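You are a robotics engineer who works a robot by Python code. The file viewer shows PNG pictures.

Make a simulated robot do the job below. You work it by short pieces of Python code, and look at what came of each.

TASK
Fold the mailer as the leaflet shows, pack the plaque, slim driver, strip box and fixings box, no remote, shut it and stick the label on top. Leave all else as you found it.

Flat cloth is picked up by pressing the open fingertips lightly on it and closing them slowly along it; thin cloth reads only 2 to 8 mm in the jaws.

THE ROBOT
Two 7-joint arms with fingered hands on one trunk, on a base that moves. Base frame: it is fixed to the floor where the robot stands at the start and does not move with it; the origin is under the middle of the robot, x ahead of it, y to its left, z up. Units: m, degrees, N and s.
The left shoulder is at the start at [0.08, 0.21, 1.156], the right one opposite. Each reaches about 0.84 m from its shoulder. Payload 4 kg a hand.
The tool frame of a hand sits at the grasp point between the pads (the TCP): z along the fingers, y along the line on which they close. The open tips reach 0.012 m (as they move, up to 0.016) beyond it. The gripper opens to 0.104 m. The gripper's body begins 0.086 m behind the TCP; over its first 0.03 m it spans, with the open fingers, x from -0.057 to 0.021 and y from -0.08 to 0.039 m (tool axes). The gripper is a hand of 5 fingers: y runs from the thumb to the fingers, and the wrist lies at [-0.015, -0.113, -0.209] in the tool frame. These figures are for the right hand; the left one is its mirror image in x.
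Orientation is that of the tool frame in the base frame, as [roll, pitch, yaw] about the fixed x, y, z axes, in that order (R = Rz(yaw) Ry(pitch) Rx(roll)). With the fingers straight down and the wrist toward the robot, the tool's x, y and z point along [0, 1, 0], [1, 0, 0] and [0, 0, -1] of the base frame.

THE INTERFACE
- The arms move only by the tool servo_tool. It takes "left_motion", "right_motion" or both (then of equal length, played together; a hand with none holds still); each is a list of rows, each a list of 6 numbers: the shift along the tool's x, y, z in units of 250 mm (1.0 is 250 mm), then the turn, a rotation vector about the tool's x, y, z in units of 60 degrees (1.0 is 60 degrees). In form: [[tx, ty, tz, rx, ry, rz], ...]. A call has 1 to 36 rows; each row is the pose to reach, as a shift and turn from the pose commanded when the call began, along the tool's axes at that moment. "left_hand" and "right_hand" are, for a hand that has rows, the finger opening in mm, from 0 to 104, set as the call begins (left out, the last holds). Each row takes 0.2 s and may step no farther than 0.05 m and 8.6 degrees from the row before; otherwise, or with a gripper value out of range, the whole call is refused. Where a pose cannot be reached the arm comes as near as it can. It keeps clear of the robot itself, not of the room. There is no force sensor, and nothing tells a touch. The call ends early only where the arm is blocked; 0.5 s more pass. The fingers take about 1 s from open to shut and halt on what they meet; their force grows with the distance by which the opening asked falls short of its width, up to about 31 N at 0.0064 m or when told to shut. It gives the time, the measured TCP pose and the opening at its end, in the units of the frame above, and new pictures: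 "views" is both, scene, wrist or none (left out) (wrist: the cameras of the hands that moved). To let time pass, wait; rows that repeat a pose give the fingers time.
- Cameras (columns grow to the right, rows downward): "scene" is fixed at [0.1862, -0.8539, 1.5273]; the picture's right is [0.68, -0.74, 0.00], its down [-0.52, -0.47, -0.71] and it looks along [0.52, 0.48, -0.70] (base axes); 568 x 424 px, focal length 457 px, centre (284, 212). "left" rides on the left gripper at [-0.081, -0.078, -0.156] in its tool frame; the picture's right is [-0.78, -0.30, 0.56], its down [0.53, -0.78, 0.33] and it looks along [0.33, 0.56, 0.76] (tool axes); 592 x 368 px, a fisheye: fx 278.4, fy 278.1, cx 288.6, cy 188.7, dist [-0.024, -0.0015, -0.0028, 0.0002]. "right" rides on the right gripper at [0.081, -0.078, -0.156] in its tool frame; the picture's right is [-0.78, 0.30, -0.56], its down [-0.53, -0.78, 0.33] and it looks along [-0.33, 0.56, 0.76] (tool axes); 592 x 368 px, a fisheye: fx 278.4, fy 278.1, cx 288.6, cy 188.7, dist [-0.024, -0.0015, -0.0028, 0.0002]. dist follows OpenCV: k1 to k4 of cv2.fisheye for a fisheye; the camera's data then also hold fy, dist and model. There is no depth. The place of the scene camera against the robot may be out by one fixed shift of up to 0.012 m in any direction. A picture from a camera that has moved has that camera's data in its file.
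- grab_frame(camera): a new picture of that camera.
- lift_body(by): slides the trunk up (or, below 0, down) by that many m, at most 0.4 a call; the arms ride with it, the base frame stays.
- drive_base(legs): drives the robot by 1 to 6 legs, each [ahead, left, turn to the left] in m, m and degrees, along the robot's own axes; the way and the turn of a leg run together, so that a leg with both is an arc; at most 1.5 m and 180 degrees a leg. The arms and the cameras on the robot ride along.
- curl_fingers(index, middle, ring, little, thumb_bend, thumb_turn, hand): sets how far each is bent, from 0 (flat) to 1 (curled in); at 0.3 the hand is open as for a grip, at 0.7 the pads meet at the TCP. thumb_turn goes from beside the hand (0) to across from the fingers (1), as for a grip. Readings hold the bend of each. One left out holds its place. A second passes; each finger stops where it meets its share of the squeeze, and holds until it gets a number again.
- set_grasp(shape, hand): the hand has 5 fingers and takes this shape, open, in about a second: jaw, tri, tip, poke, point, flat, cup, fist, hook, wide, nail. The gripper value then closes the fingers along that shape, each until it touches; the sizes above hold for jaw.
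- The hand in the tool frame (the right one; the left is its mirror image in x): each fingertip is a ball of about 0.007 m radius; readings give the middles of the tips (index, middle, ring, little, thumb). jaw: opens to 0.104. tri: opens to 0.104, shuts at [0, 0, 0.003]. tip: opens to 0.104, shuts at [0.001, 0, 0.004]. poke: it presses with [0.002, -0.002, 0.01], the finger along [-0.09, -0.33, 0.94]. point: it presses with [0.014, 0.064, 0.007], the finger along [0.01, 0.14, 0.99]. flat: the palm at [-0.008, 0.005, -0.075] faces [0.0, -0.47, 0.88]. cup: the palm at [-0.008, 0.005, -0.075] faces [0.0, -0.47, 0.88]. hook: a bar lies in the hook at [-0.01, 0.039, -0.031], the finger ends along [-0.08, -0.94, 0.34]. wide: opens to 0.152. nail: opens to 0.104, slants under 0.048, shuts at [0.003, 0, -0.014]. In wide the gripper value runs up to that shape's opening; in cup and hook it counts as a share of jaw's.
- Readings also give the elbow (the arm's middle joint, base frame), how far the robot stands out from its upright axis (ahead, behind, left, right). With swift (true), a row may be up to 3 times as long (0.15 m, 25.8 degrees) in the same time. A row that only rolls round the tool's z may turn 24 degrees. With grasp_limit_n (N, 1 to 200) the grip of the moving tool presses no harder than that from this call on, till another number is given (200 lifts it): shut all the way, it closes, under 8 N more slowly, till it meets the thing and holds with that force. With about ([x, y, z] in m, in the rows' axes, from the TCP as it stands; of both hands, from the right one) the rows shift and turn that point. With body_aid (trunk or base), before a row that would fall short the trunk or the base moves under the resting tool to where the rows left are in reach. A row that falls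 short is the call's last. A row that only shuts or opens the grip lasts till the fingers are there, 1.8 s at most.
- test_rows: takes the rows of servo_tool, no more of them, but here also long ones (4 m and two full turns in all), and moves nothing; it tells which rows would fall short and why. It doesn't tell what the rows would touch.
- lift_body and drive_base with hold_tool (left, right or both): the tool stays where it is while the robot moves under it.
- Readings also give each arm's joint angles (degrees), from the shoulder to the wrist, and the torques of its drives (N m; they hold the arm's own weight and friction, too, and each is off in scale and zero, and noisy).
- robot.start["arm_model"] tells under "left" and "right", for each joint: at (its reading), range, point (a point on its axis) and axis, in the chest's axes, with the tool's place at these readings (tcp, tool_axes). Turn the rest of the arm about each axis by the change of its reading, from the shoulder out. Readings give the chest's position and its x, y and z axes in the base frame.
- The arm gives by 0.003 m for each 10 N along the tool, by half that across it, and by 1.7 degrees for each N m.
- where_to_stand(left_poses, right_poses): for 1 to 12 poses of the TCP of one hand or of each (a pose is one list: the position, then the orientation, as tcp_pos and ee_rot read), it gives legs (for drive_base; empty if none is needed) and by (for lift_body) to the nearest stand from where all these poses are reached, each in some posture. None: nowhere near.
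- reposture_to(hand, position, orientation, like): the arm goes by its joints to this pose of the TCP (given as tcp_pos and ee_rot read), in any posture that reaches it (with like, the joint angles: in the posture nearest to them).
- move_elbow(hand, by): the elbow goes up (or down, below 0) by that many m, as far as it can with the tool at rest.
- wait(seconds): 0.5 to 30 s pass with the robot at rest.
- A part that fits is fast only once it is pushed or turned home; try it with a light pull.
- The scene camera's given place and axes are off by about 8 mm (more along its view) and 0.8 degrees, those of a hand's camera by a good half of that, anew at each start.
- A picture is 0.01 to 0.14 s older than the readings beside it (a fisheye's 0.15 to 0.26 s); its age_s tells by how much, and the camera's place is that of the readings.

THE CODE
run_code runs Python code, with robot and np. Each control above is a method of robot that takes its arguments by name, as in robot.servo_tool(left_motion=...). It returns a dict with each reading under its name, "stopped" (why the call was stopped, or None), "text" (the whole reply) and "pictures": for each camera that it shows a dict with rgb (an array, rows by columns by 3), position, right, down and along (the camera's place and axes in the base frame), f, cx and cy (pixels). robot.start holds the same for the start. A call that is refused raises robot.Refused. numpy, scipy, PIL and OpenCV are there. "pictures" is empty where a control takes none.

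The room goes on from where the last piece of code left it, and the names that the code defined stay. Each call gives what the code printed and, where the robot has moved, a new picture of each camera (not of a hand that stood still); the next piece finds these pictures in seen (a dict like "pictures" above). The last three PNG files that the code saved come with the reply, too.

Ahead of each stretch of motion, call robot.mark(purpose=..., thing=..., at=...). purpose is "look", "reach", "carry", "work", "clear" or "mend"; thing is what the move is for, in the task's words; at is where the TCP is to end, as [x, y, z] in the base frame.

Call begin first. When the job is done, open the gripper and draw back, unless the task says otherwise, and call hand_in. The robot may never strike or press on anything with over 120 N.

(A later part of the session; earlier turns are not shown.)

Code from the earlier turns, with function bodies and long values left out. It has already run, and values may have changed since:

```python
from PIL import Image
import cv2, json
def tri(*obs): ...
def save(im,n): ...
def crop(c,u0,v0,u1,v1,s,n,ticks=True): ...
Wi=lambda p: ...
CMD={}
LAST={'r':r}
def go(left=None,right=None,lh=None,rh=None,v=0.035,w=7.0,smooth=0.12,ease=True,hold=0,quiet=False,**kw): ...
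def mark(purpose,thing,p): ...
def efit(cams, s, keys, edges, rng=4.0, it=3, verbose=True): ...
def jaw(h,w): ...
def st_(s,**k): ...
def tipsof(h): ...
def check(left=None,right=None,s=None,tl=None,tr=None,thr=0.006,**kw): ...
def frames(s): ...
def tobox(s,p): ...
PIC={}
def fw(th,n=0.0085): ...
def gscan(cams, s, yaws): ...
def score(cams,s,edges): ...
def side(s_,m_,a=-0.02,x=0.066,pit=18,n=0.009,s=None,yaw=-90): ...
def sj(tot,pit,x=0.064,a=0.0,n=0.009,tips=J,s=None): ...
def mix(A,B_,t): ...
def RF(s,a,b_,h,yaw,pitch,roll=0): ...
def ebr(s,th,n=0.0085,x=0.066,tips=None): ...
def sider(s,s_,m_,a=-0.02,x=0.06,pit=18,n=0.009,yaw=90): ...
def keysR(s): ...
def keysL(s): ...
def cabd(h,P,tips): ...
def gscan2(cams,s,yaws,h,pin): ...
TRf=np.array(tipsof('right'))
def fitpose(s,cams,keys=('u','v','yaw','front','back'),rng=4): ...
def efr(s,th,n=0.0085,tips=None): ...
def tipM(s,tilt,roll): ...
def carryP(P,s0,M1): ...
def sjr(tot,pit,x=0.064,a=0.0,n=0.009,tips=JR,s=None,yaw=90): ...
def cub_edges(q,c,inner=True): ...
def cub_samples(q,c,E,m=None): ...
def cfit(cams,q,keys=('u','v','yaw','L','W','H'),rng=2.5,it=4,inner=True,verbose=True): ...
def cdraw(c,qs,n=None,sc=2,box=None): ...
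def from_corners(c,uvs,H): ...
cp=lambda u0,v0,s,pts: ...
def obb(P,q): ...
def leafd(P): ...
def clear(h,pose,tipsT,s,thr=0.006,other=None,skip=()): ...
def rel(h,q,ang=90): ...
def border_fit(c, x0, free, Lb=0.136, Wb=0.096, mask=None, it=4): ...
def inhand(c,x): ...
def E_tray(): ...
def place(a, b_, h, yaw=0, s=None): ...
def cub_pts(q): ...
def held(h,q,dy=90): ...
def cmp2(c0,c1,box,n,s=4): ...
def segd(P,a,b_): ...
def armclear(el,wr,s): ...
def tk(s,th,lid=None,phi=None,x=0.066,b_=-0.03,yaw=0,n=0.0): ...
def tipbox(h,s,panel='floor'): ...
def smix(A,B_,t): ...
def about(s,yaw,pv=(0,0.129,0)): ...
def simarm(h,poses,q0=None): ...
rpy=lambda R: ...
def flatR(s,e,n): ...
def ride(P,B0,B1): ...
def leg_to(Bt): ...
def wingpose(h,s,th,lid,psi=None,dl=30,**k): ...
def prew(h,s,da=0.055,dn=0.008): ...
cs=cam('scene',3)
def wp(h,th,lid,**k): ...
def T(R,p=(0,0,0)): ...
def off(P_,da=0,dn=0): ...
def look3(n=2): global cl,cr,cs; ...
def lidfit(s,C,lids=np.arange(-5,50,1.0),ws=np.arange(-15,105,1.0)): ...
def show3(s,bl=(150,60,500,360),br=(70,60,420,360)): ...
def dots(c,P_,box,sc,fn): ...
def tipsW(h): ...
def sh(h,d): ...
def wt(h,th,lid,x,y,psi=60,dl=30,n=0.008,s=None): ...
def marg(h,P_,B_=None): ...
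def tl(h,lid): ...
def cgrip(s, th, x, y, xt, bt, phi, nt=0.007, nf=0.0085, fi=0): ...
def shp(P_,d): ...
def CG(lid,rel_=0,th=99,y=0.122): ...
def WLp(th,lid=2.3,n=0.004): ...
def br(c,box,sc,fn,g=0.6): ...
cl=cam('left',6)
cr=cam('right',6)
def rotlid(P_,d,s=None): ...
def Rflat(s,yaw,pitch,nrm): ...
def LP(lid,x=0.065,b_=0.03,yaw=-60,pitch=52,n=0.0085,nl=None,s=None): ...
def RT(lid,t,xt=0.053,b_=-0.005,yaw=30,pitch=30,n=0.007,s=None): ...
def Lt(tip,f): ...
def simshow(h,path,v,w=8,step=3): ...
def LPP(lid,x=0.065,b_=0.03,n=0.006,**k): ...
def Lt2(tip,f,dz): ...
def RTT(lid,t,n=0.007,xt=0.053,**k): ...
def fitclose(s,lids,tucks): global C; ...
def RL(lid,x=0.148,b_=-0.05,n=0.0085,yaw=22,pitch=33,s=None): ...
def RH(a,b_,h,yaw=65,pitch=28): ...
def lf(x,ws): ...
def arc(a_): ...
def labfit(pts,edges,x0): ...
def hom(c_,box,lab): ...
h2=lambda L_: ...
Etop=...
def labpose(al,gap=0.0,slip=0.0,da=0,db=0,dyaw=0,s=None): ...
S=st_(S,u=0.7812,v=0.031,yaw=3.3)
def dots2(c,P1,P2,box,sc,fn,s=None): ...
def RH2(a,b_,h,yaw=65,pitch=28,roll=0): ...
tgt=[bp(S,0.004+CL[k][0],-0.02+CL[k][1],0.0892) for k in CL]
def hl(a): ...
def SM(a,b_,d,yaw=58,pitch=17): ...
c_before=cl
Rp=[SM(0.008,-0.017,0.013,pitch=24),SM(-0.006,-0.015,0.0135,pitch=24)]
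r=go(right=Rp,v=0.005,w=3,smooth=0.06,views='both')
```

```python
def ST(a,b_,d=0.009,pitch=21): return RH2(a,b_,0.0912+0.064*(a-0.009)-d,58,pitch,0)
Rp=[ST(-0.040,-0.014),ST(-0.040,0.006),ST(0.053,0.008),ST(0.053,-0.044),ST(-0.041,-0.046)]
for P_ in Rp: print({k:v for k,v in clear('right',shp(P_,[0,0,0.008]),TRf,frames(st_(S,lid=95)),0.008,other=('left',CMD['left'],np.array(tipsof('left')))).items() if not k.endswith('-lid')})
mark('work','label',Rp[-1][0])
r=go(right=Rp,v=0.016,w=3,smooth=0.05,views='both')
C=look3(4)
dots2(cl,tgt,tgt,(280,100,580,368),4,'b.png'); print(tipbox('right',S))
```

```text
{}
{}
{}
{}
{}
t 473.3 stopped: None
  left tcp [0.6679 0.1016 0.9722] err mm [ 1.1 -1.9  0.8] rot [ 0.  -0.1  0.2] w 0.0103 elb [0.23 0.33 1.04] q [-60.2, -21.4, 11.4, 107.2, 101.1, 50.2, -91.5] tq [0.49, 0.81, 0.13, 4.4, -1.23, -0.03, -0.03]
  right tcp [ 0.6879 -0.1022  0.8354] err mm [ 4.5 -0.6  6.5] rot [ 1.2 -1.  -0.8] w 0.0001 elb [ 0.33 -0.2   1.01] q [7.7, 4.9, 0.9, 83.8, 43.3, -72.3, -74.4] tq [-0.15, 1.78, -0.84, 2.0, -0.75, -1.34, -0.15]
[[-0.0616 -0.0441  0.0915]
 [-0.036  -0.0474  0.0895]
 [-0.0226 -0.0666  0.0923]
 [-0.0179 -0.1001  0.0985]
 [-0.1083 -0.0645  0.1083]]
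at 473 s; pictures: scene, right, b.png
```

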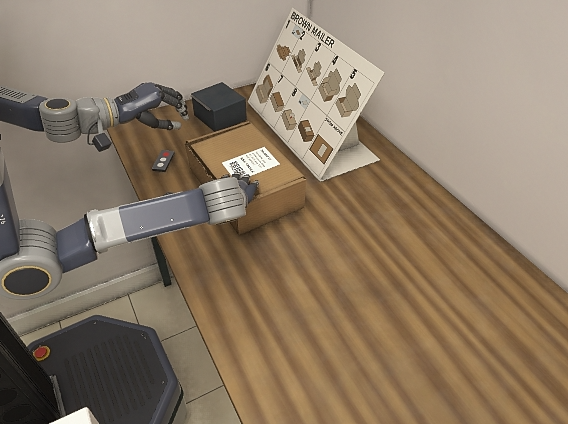

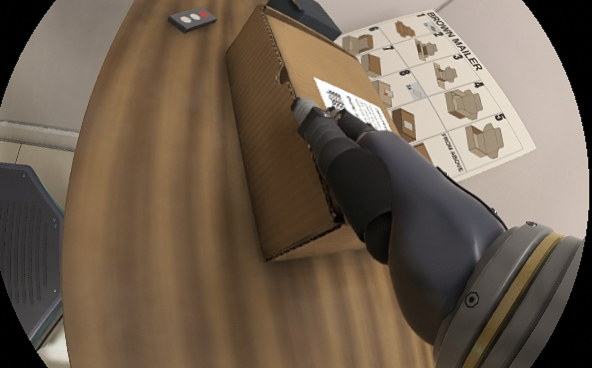

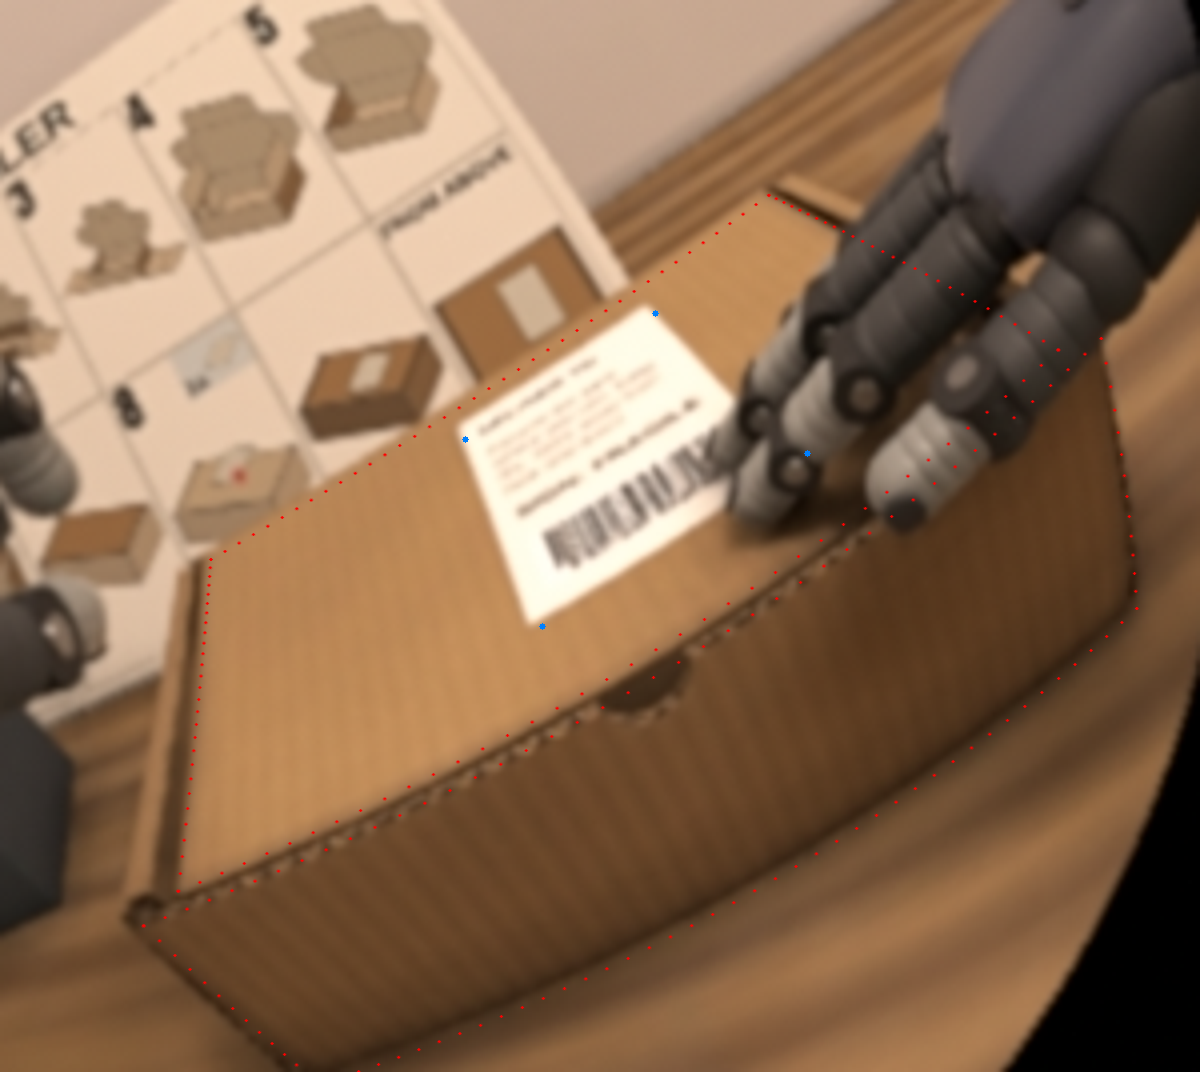

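```python
Rp=[shp(CMD['right'],[0,0,0.03]),RH2(-0.10,-0.17,0.20,35,25,0)]
Lp=[shp(CMD['left'],[-0.003,0.003,0.01]),shp(CMD['left'],[-0.015,0.03,0.05])]
simshow('right',Rp,0.03,step=4); simshow('left',Lp,0.01,step=4)
check(Lp,Rp,None,v=[0.014,0.035],w=6)
print(clear('left',Lp[-1],np.array(jaw('left',104)),frames(S),0.05),clear('right',Rp[-1],TRf,frames(S),0.05))
mark('clear','mailer',Rp[-1][0])
r=go(left=Lp,right=Rp,lh=104,v=[0.014,0.035],w=6,views='both')
C=look3(4)
crop(cs,140,70,340,250,5,'a.png'); crop(cr,100,0,460,260,3,'b.png'); crop(cl,220,90,592,368,3,'c.png')
```

```text
[0.33, -0.2, 1.01] [0.63, -0.23, 1.04] [8, 5, 1, 85, 42, -75, -72]
    [0.29, -0.19, 1.01] [0.56, -0.27, 1.11] [12, -3, 5, 109, 37, -85, -59]
    [0.27, -0.18, 1.02] [0.51, -0.29, 1.16] [17, -7, 10, 121, 36, -93, -53]
    [0.23, 0.33, 1.04] [0.44, 0.11, 1.04] [-60, -22, 11, 108, 102, 50, -92]
    [0.22, 0.34, 1.05] [0.43, 0.12, 1.07] [-59, -26, 12, 116, 106, 50, -97]
    [0.21, 0.35, 1.06] [0.42, 0.13, 1.09] [-59, -28, 13, 120, 109, 50, -100]
left 8 {}
right 8 {}
8 rows: every row is in reach
left fingertips at the last pose, as now bent (base frame): [[0.667, -0.098, 1.028], [0.672, -0.081, 1.028], [0.674, -0.065, 1.031], [0.671, -0.049, 1.041], [0.651, -0.087, 1.011]]
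right fingertips at the last pose, as now bent (base frame): [[0.588, -0.344, 0.986], [0.606, -0.362, 0.983], [0.605, -0.386, 0.986], [0.589, -0.415, 0.995], [0.541, -0.331, 1.007]]
{} {}
t 475.4 stopped: None
  left tcp [0.6517 0.1308 1.0235] err mm [ 1.5 -1.8  2.1] rot [ 0.  -0.1  0.2] w 0.1016 elb [0.21 0.35 1.06] q [-59.4, -28.2, 12.6, 120.1, 108.3, 50.3, -99.9] tq [0.39, -0.11, 0.09, 4.18, -1.35, -0.12, -0.02]
  right tcp [ 0.6004 -0.2013  0.9575] err mm [-1.4 -1.2  0.4] rot [0.3 0.1 0.1] w 0.0001 elb [ 0.27 -0.18  1.02] q [16.6, -7.0, 10.2, 121.6, 36.3, -92.6, -53.4] tq [0.45, 3.19, -0.16, 5.34, 0.69, 0.48, 0.08]
at 475 s; pictures: scene, right, left, a.png, b.png, c.png
```

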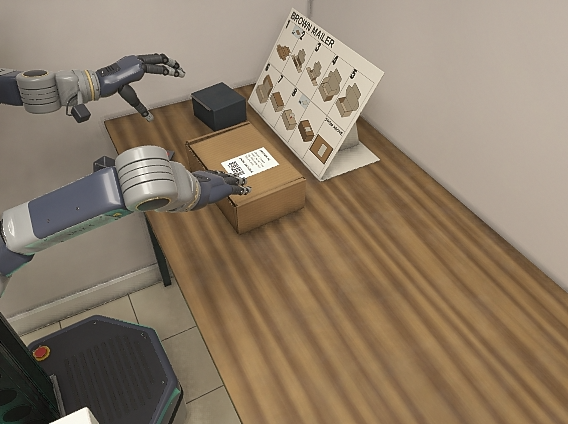

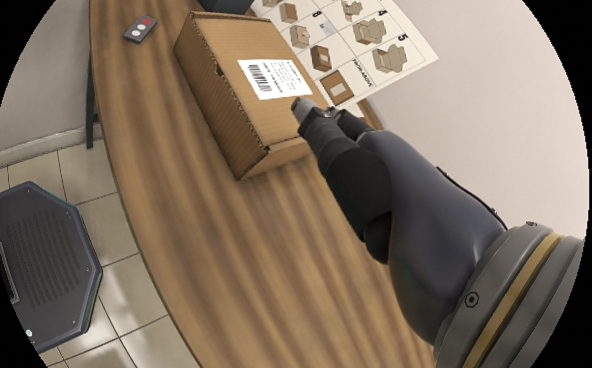

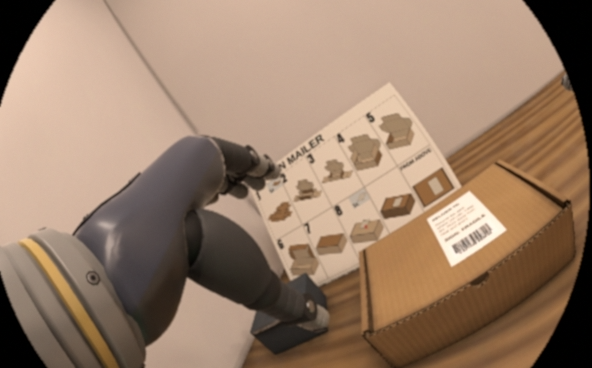

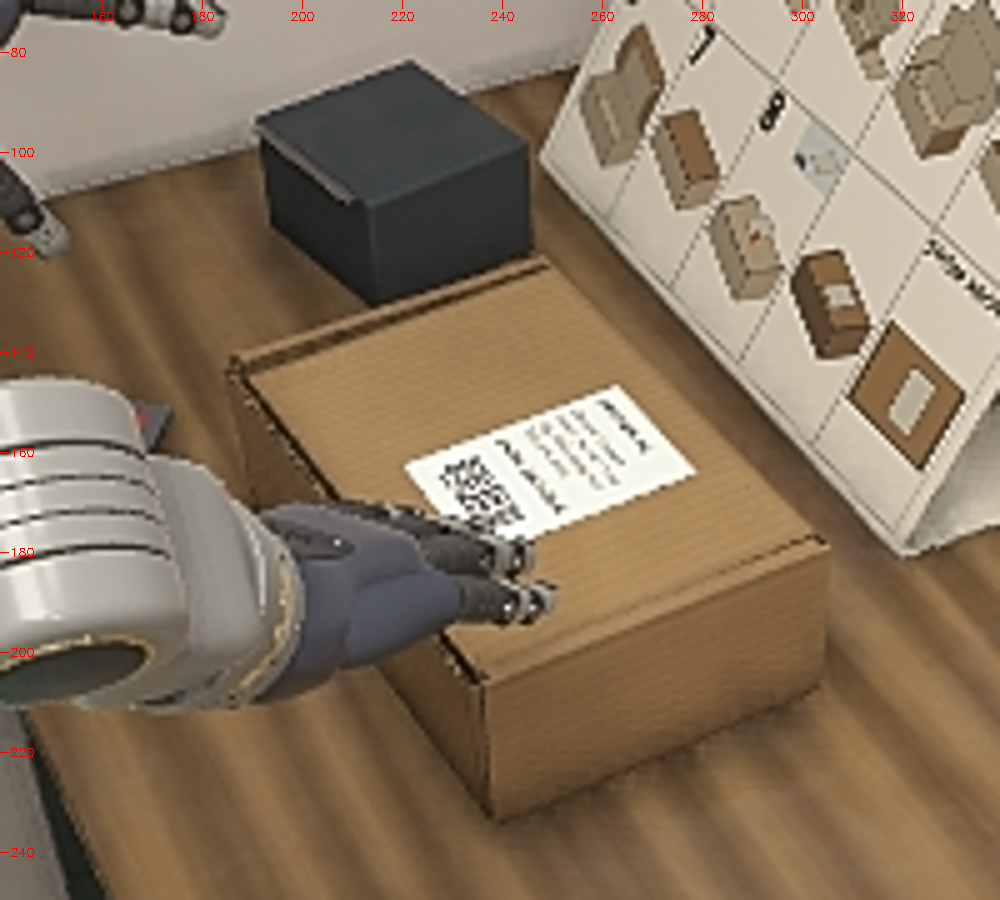

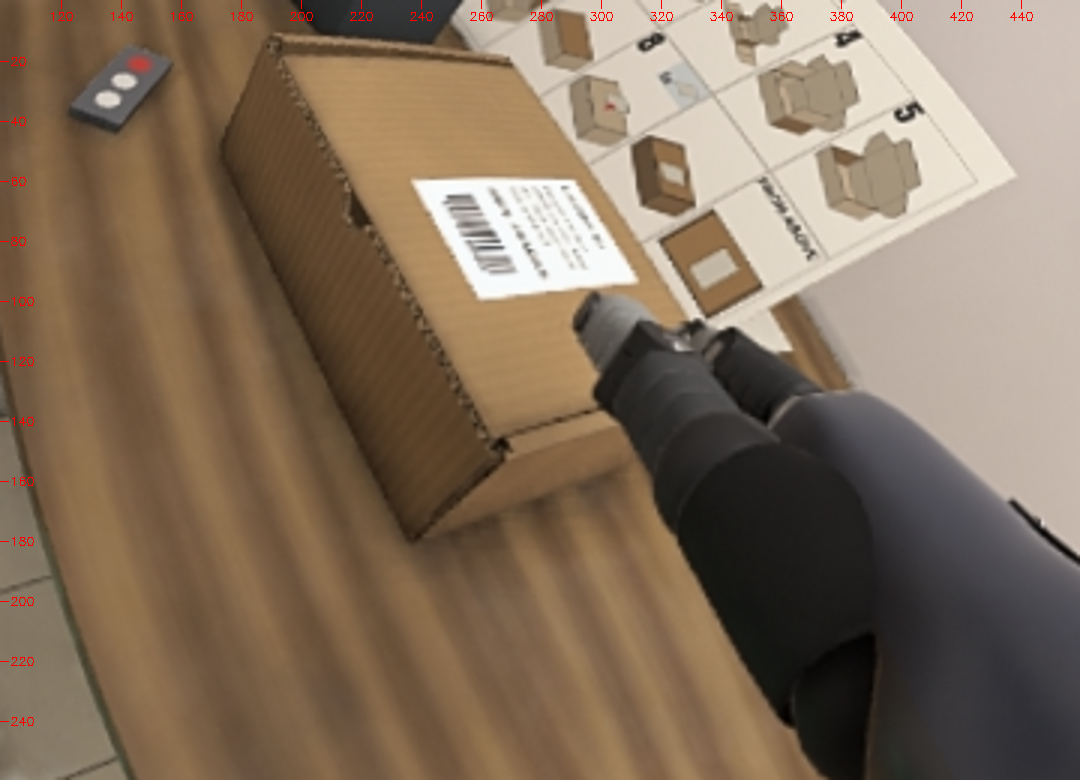

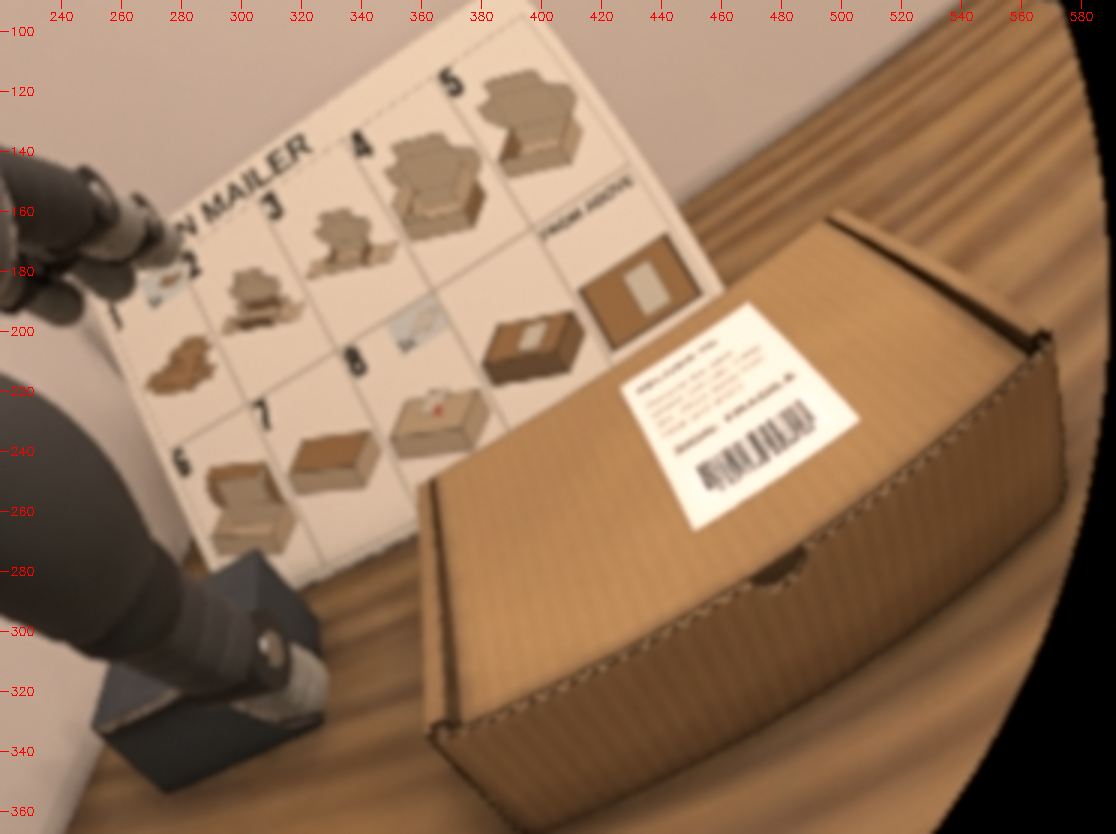

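```python
s_a=cs; l_a=cl
r=robot.wait(seconds=4); LAST['r']=r
C=look3(4)
d=np.abs(cl['rgb'].astype(float)-l_a['rgb'].astype(float))[150:360,350:580]; print('left view change on the box: mean',d.mean().round(2),'99.9%',np.percentile(d,99.9).round(1))
S4=efit([cl,cr],S,['u','v','yaw'],Etop+[('front',(0,-0.13),(0,0.13))],rng=3,it=3)
L3=lambda x,y:(220+(x+.5)/3-.5,90+(y+.5)/3-.5); R3=lambda x,y:(100+(x+.5)/3-.5,(y+.5)/3-.5)
Q={'NL':(L3(695,531),R3(411,180)),'NR':(L3(861,419),R3(479,299)),'FR':(L3(749,300),R3(639,282)),'FL':(L3(619,385),R3(573,180))}
P4={k:tobox(S4,Wi(tri((cl,a_),(cr,b_))[0])) for k,(a_,b_) in Q.items()}
for k in P4: print(k,np.round(P4[k],4))
cen=np.mean(list(P4.values()),0); ax=P4['FL']+P4['FR']-P4['NL']-P4['NR']; print('centre',np.round(cen,4),'yaw',np.degrees(np.arctan2(ax[1],ax[0])).round(1))
s0=robot.start['pictures']['scene']['rgb']
save(np.hstack([np.array(Image.fromarray(x[0:250,100:400]).resize((750,625),Image.BICUBIC)) for x in (s0,cs['rgb'].astype(np.uint8))]),'a.png')
```

```text
left view change on the box: mean 6.14 99.9% 28.1
{'u': 0.7813, 'v': 0.0335, 'yaw': 2.82} n 387 med 0.57
NL [-0.0504  0.0171  0.0854]
NR [-0.0512 -0.0588  0.0855]
FR [ 0.0602 -0.0614  0.0914]
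FL [0.0626 0.0148 0.091 ]
centre [ 0.0053 -0.0221  0.0883] yaw -1.2
at 479 s; pictures: scene, a.png
```

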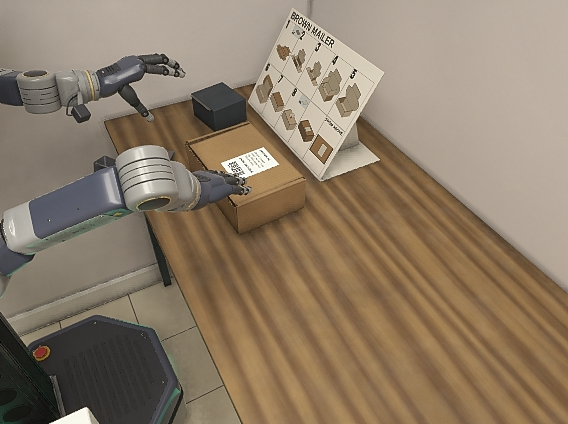

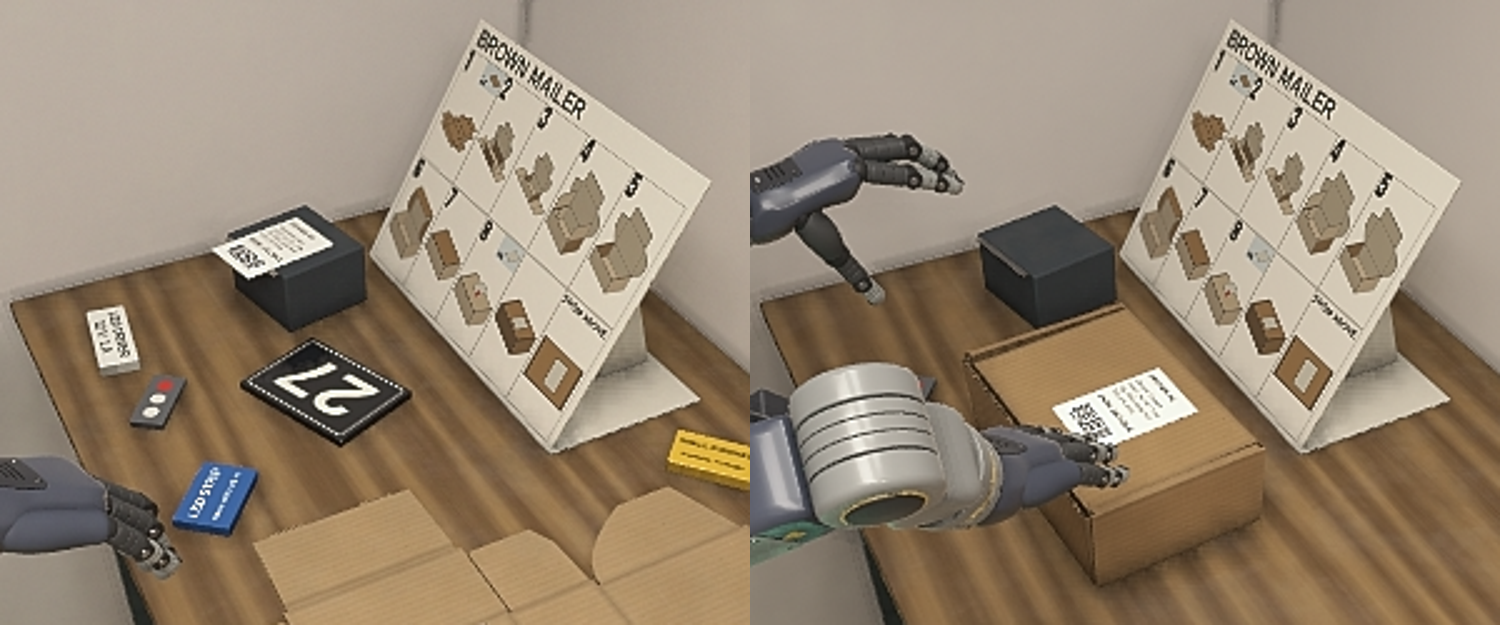

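```python
A=l_a['rgb'].astype(np.float32)[150:360,350:580]; B_=cl['rgb'].astype(np.float32)[150:360,350:580]
print('gain',(B_.mean()/A.mean()).round(3),'shift px',cv2.phaseCorrelate(A.mean(2),B_.mean(2))[0],'rest',np.abs(B_-A*B_.mean()/A.mean()).mean().round(2))
save(np.hstack([np.array(Image.fromarray(x.astype(np.uint8)).resize((690,630),Image.BICUBIC)) for x in (A,B_)]),'a.png')
```

```text
gain 1.052 shift px (-0.27566301335203036, 0.04728896081299183) rest 1.63
at 479 s; pictures: a.png
```

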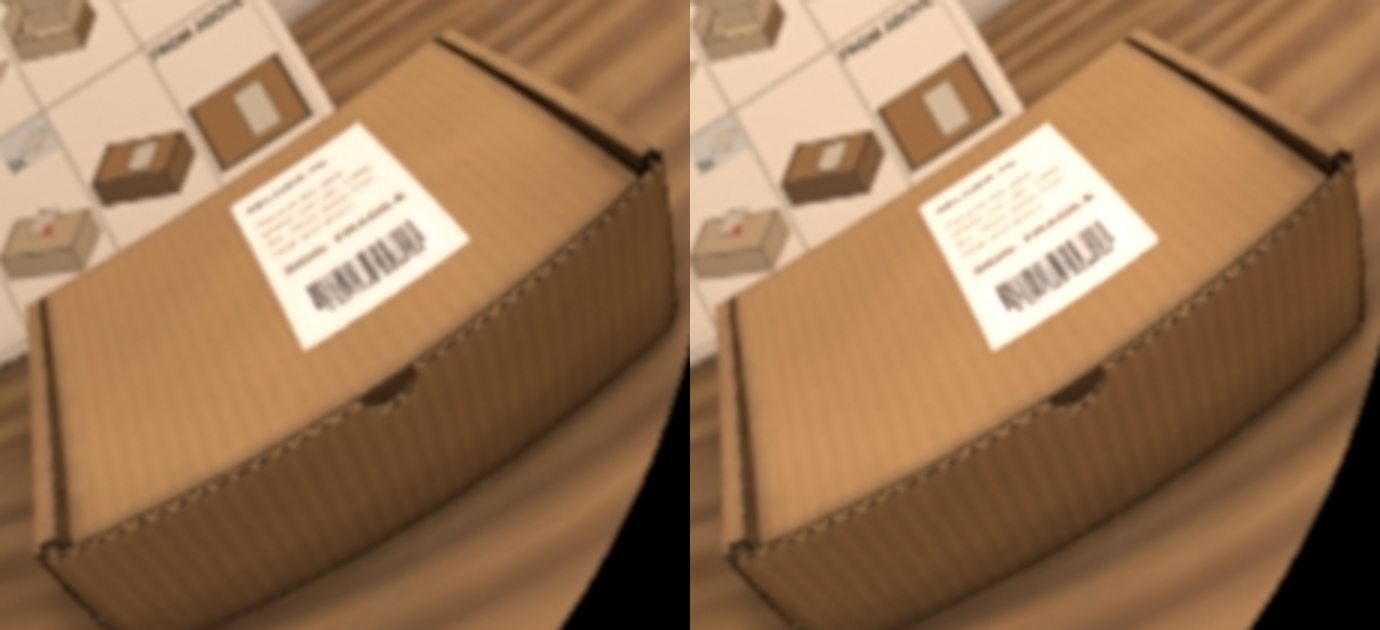

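Request:
hand_in()

```text
Handed in.
```

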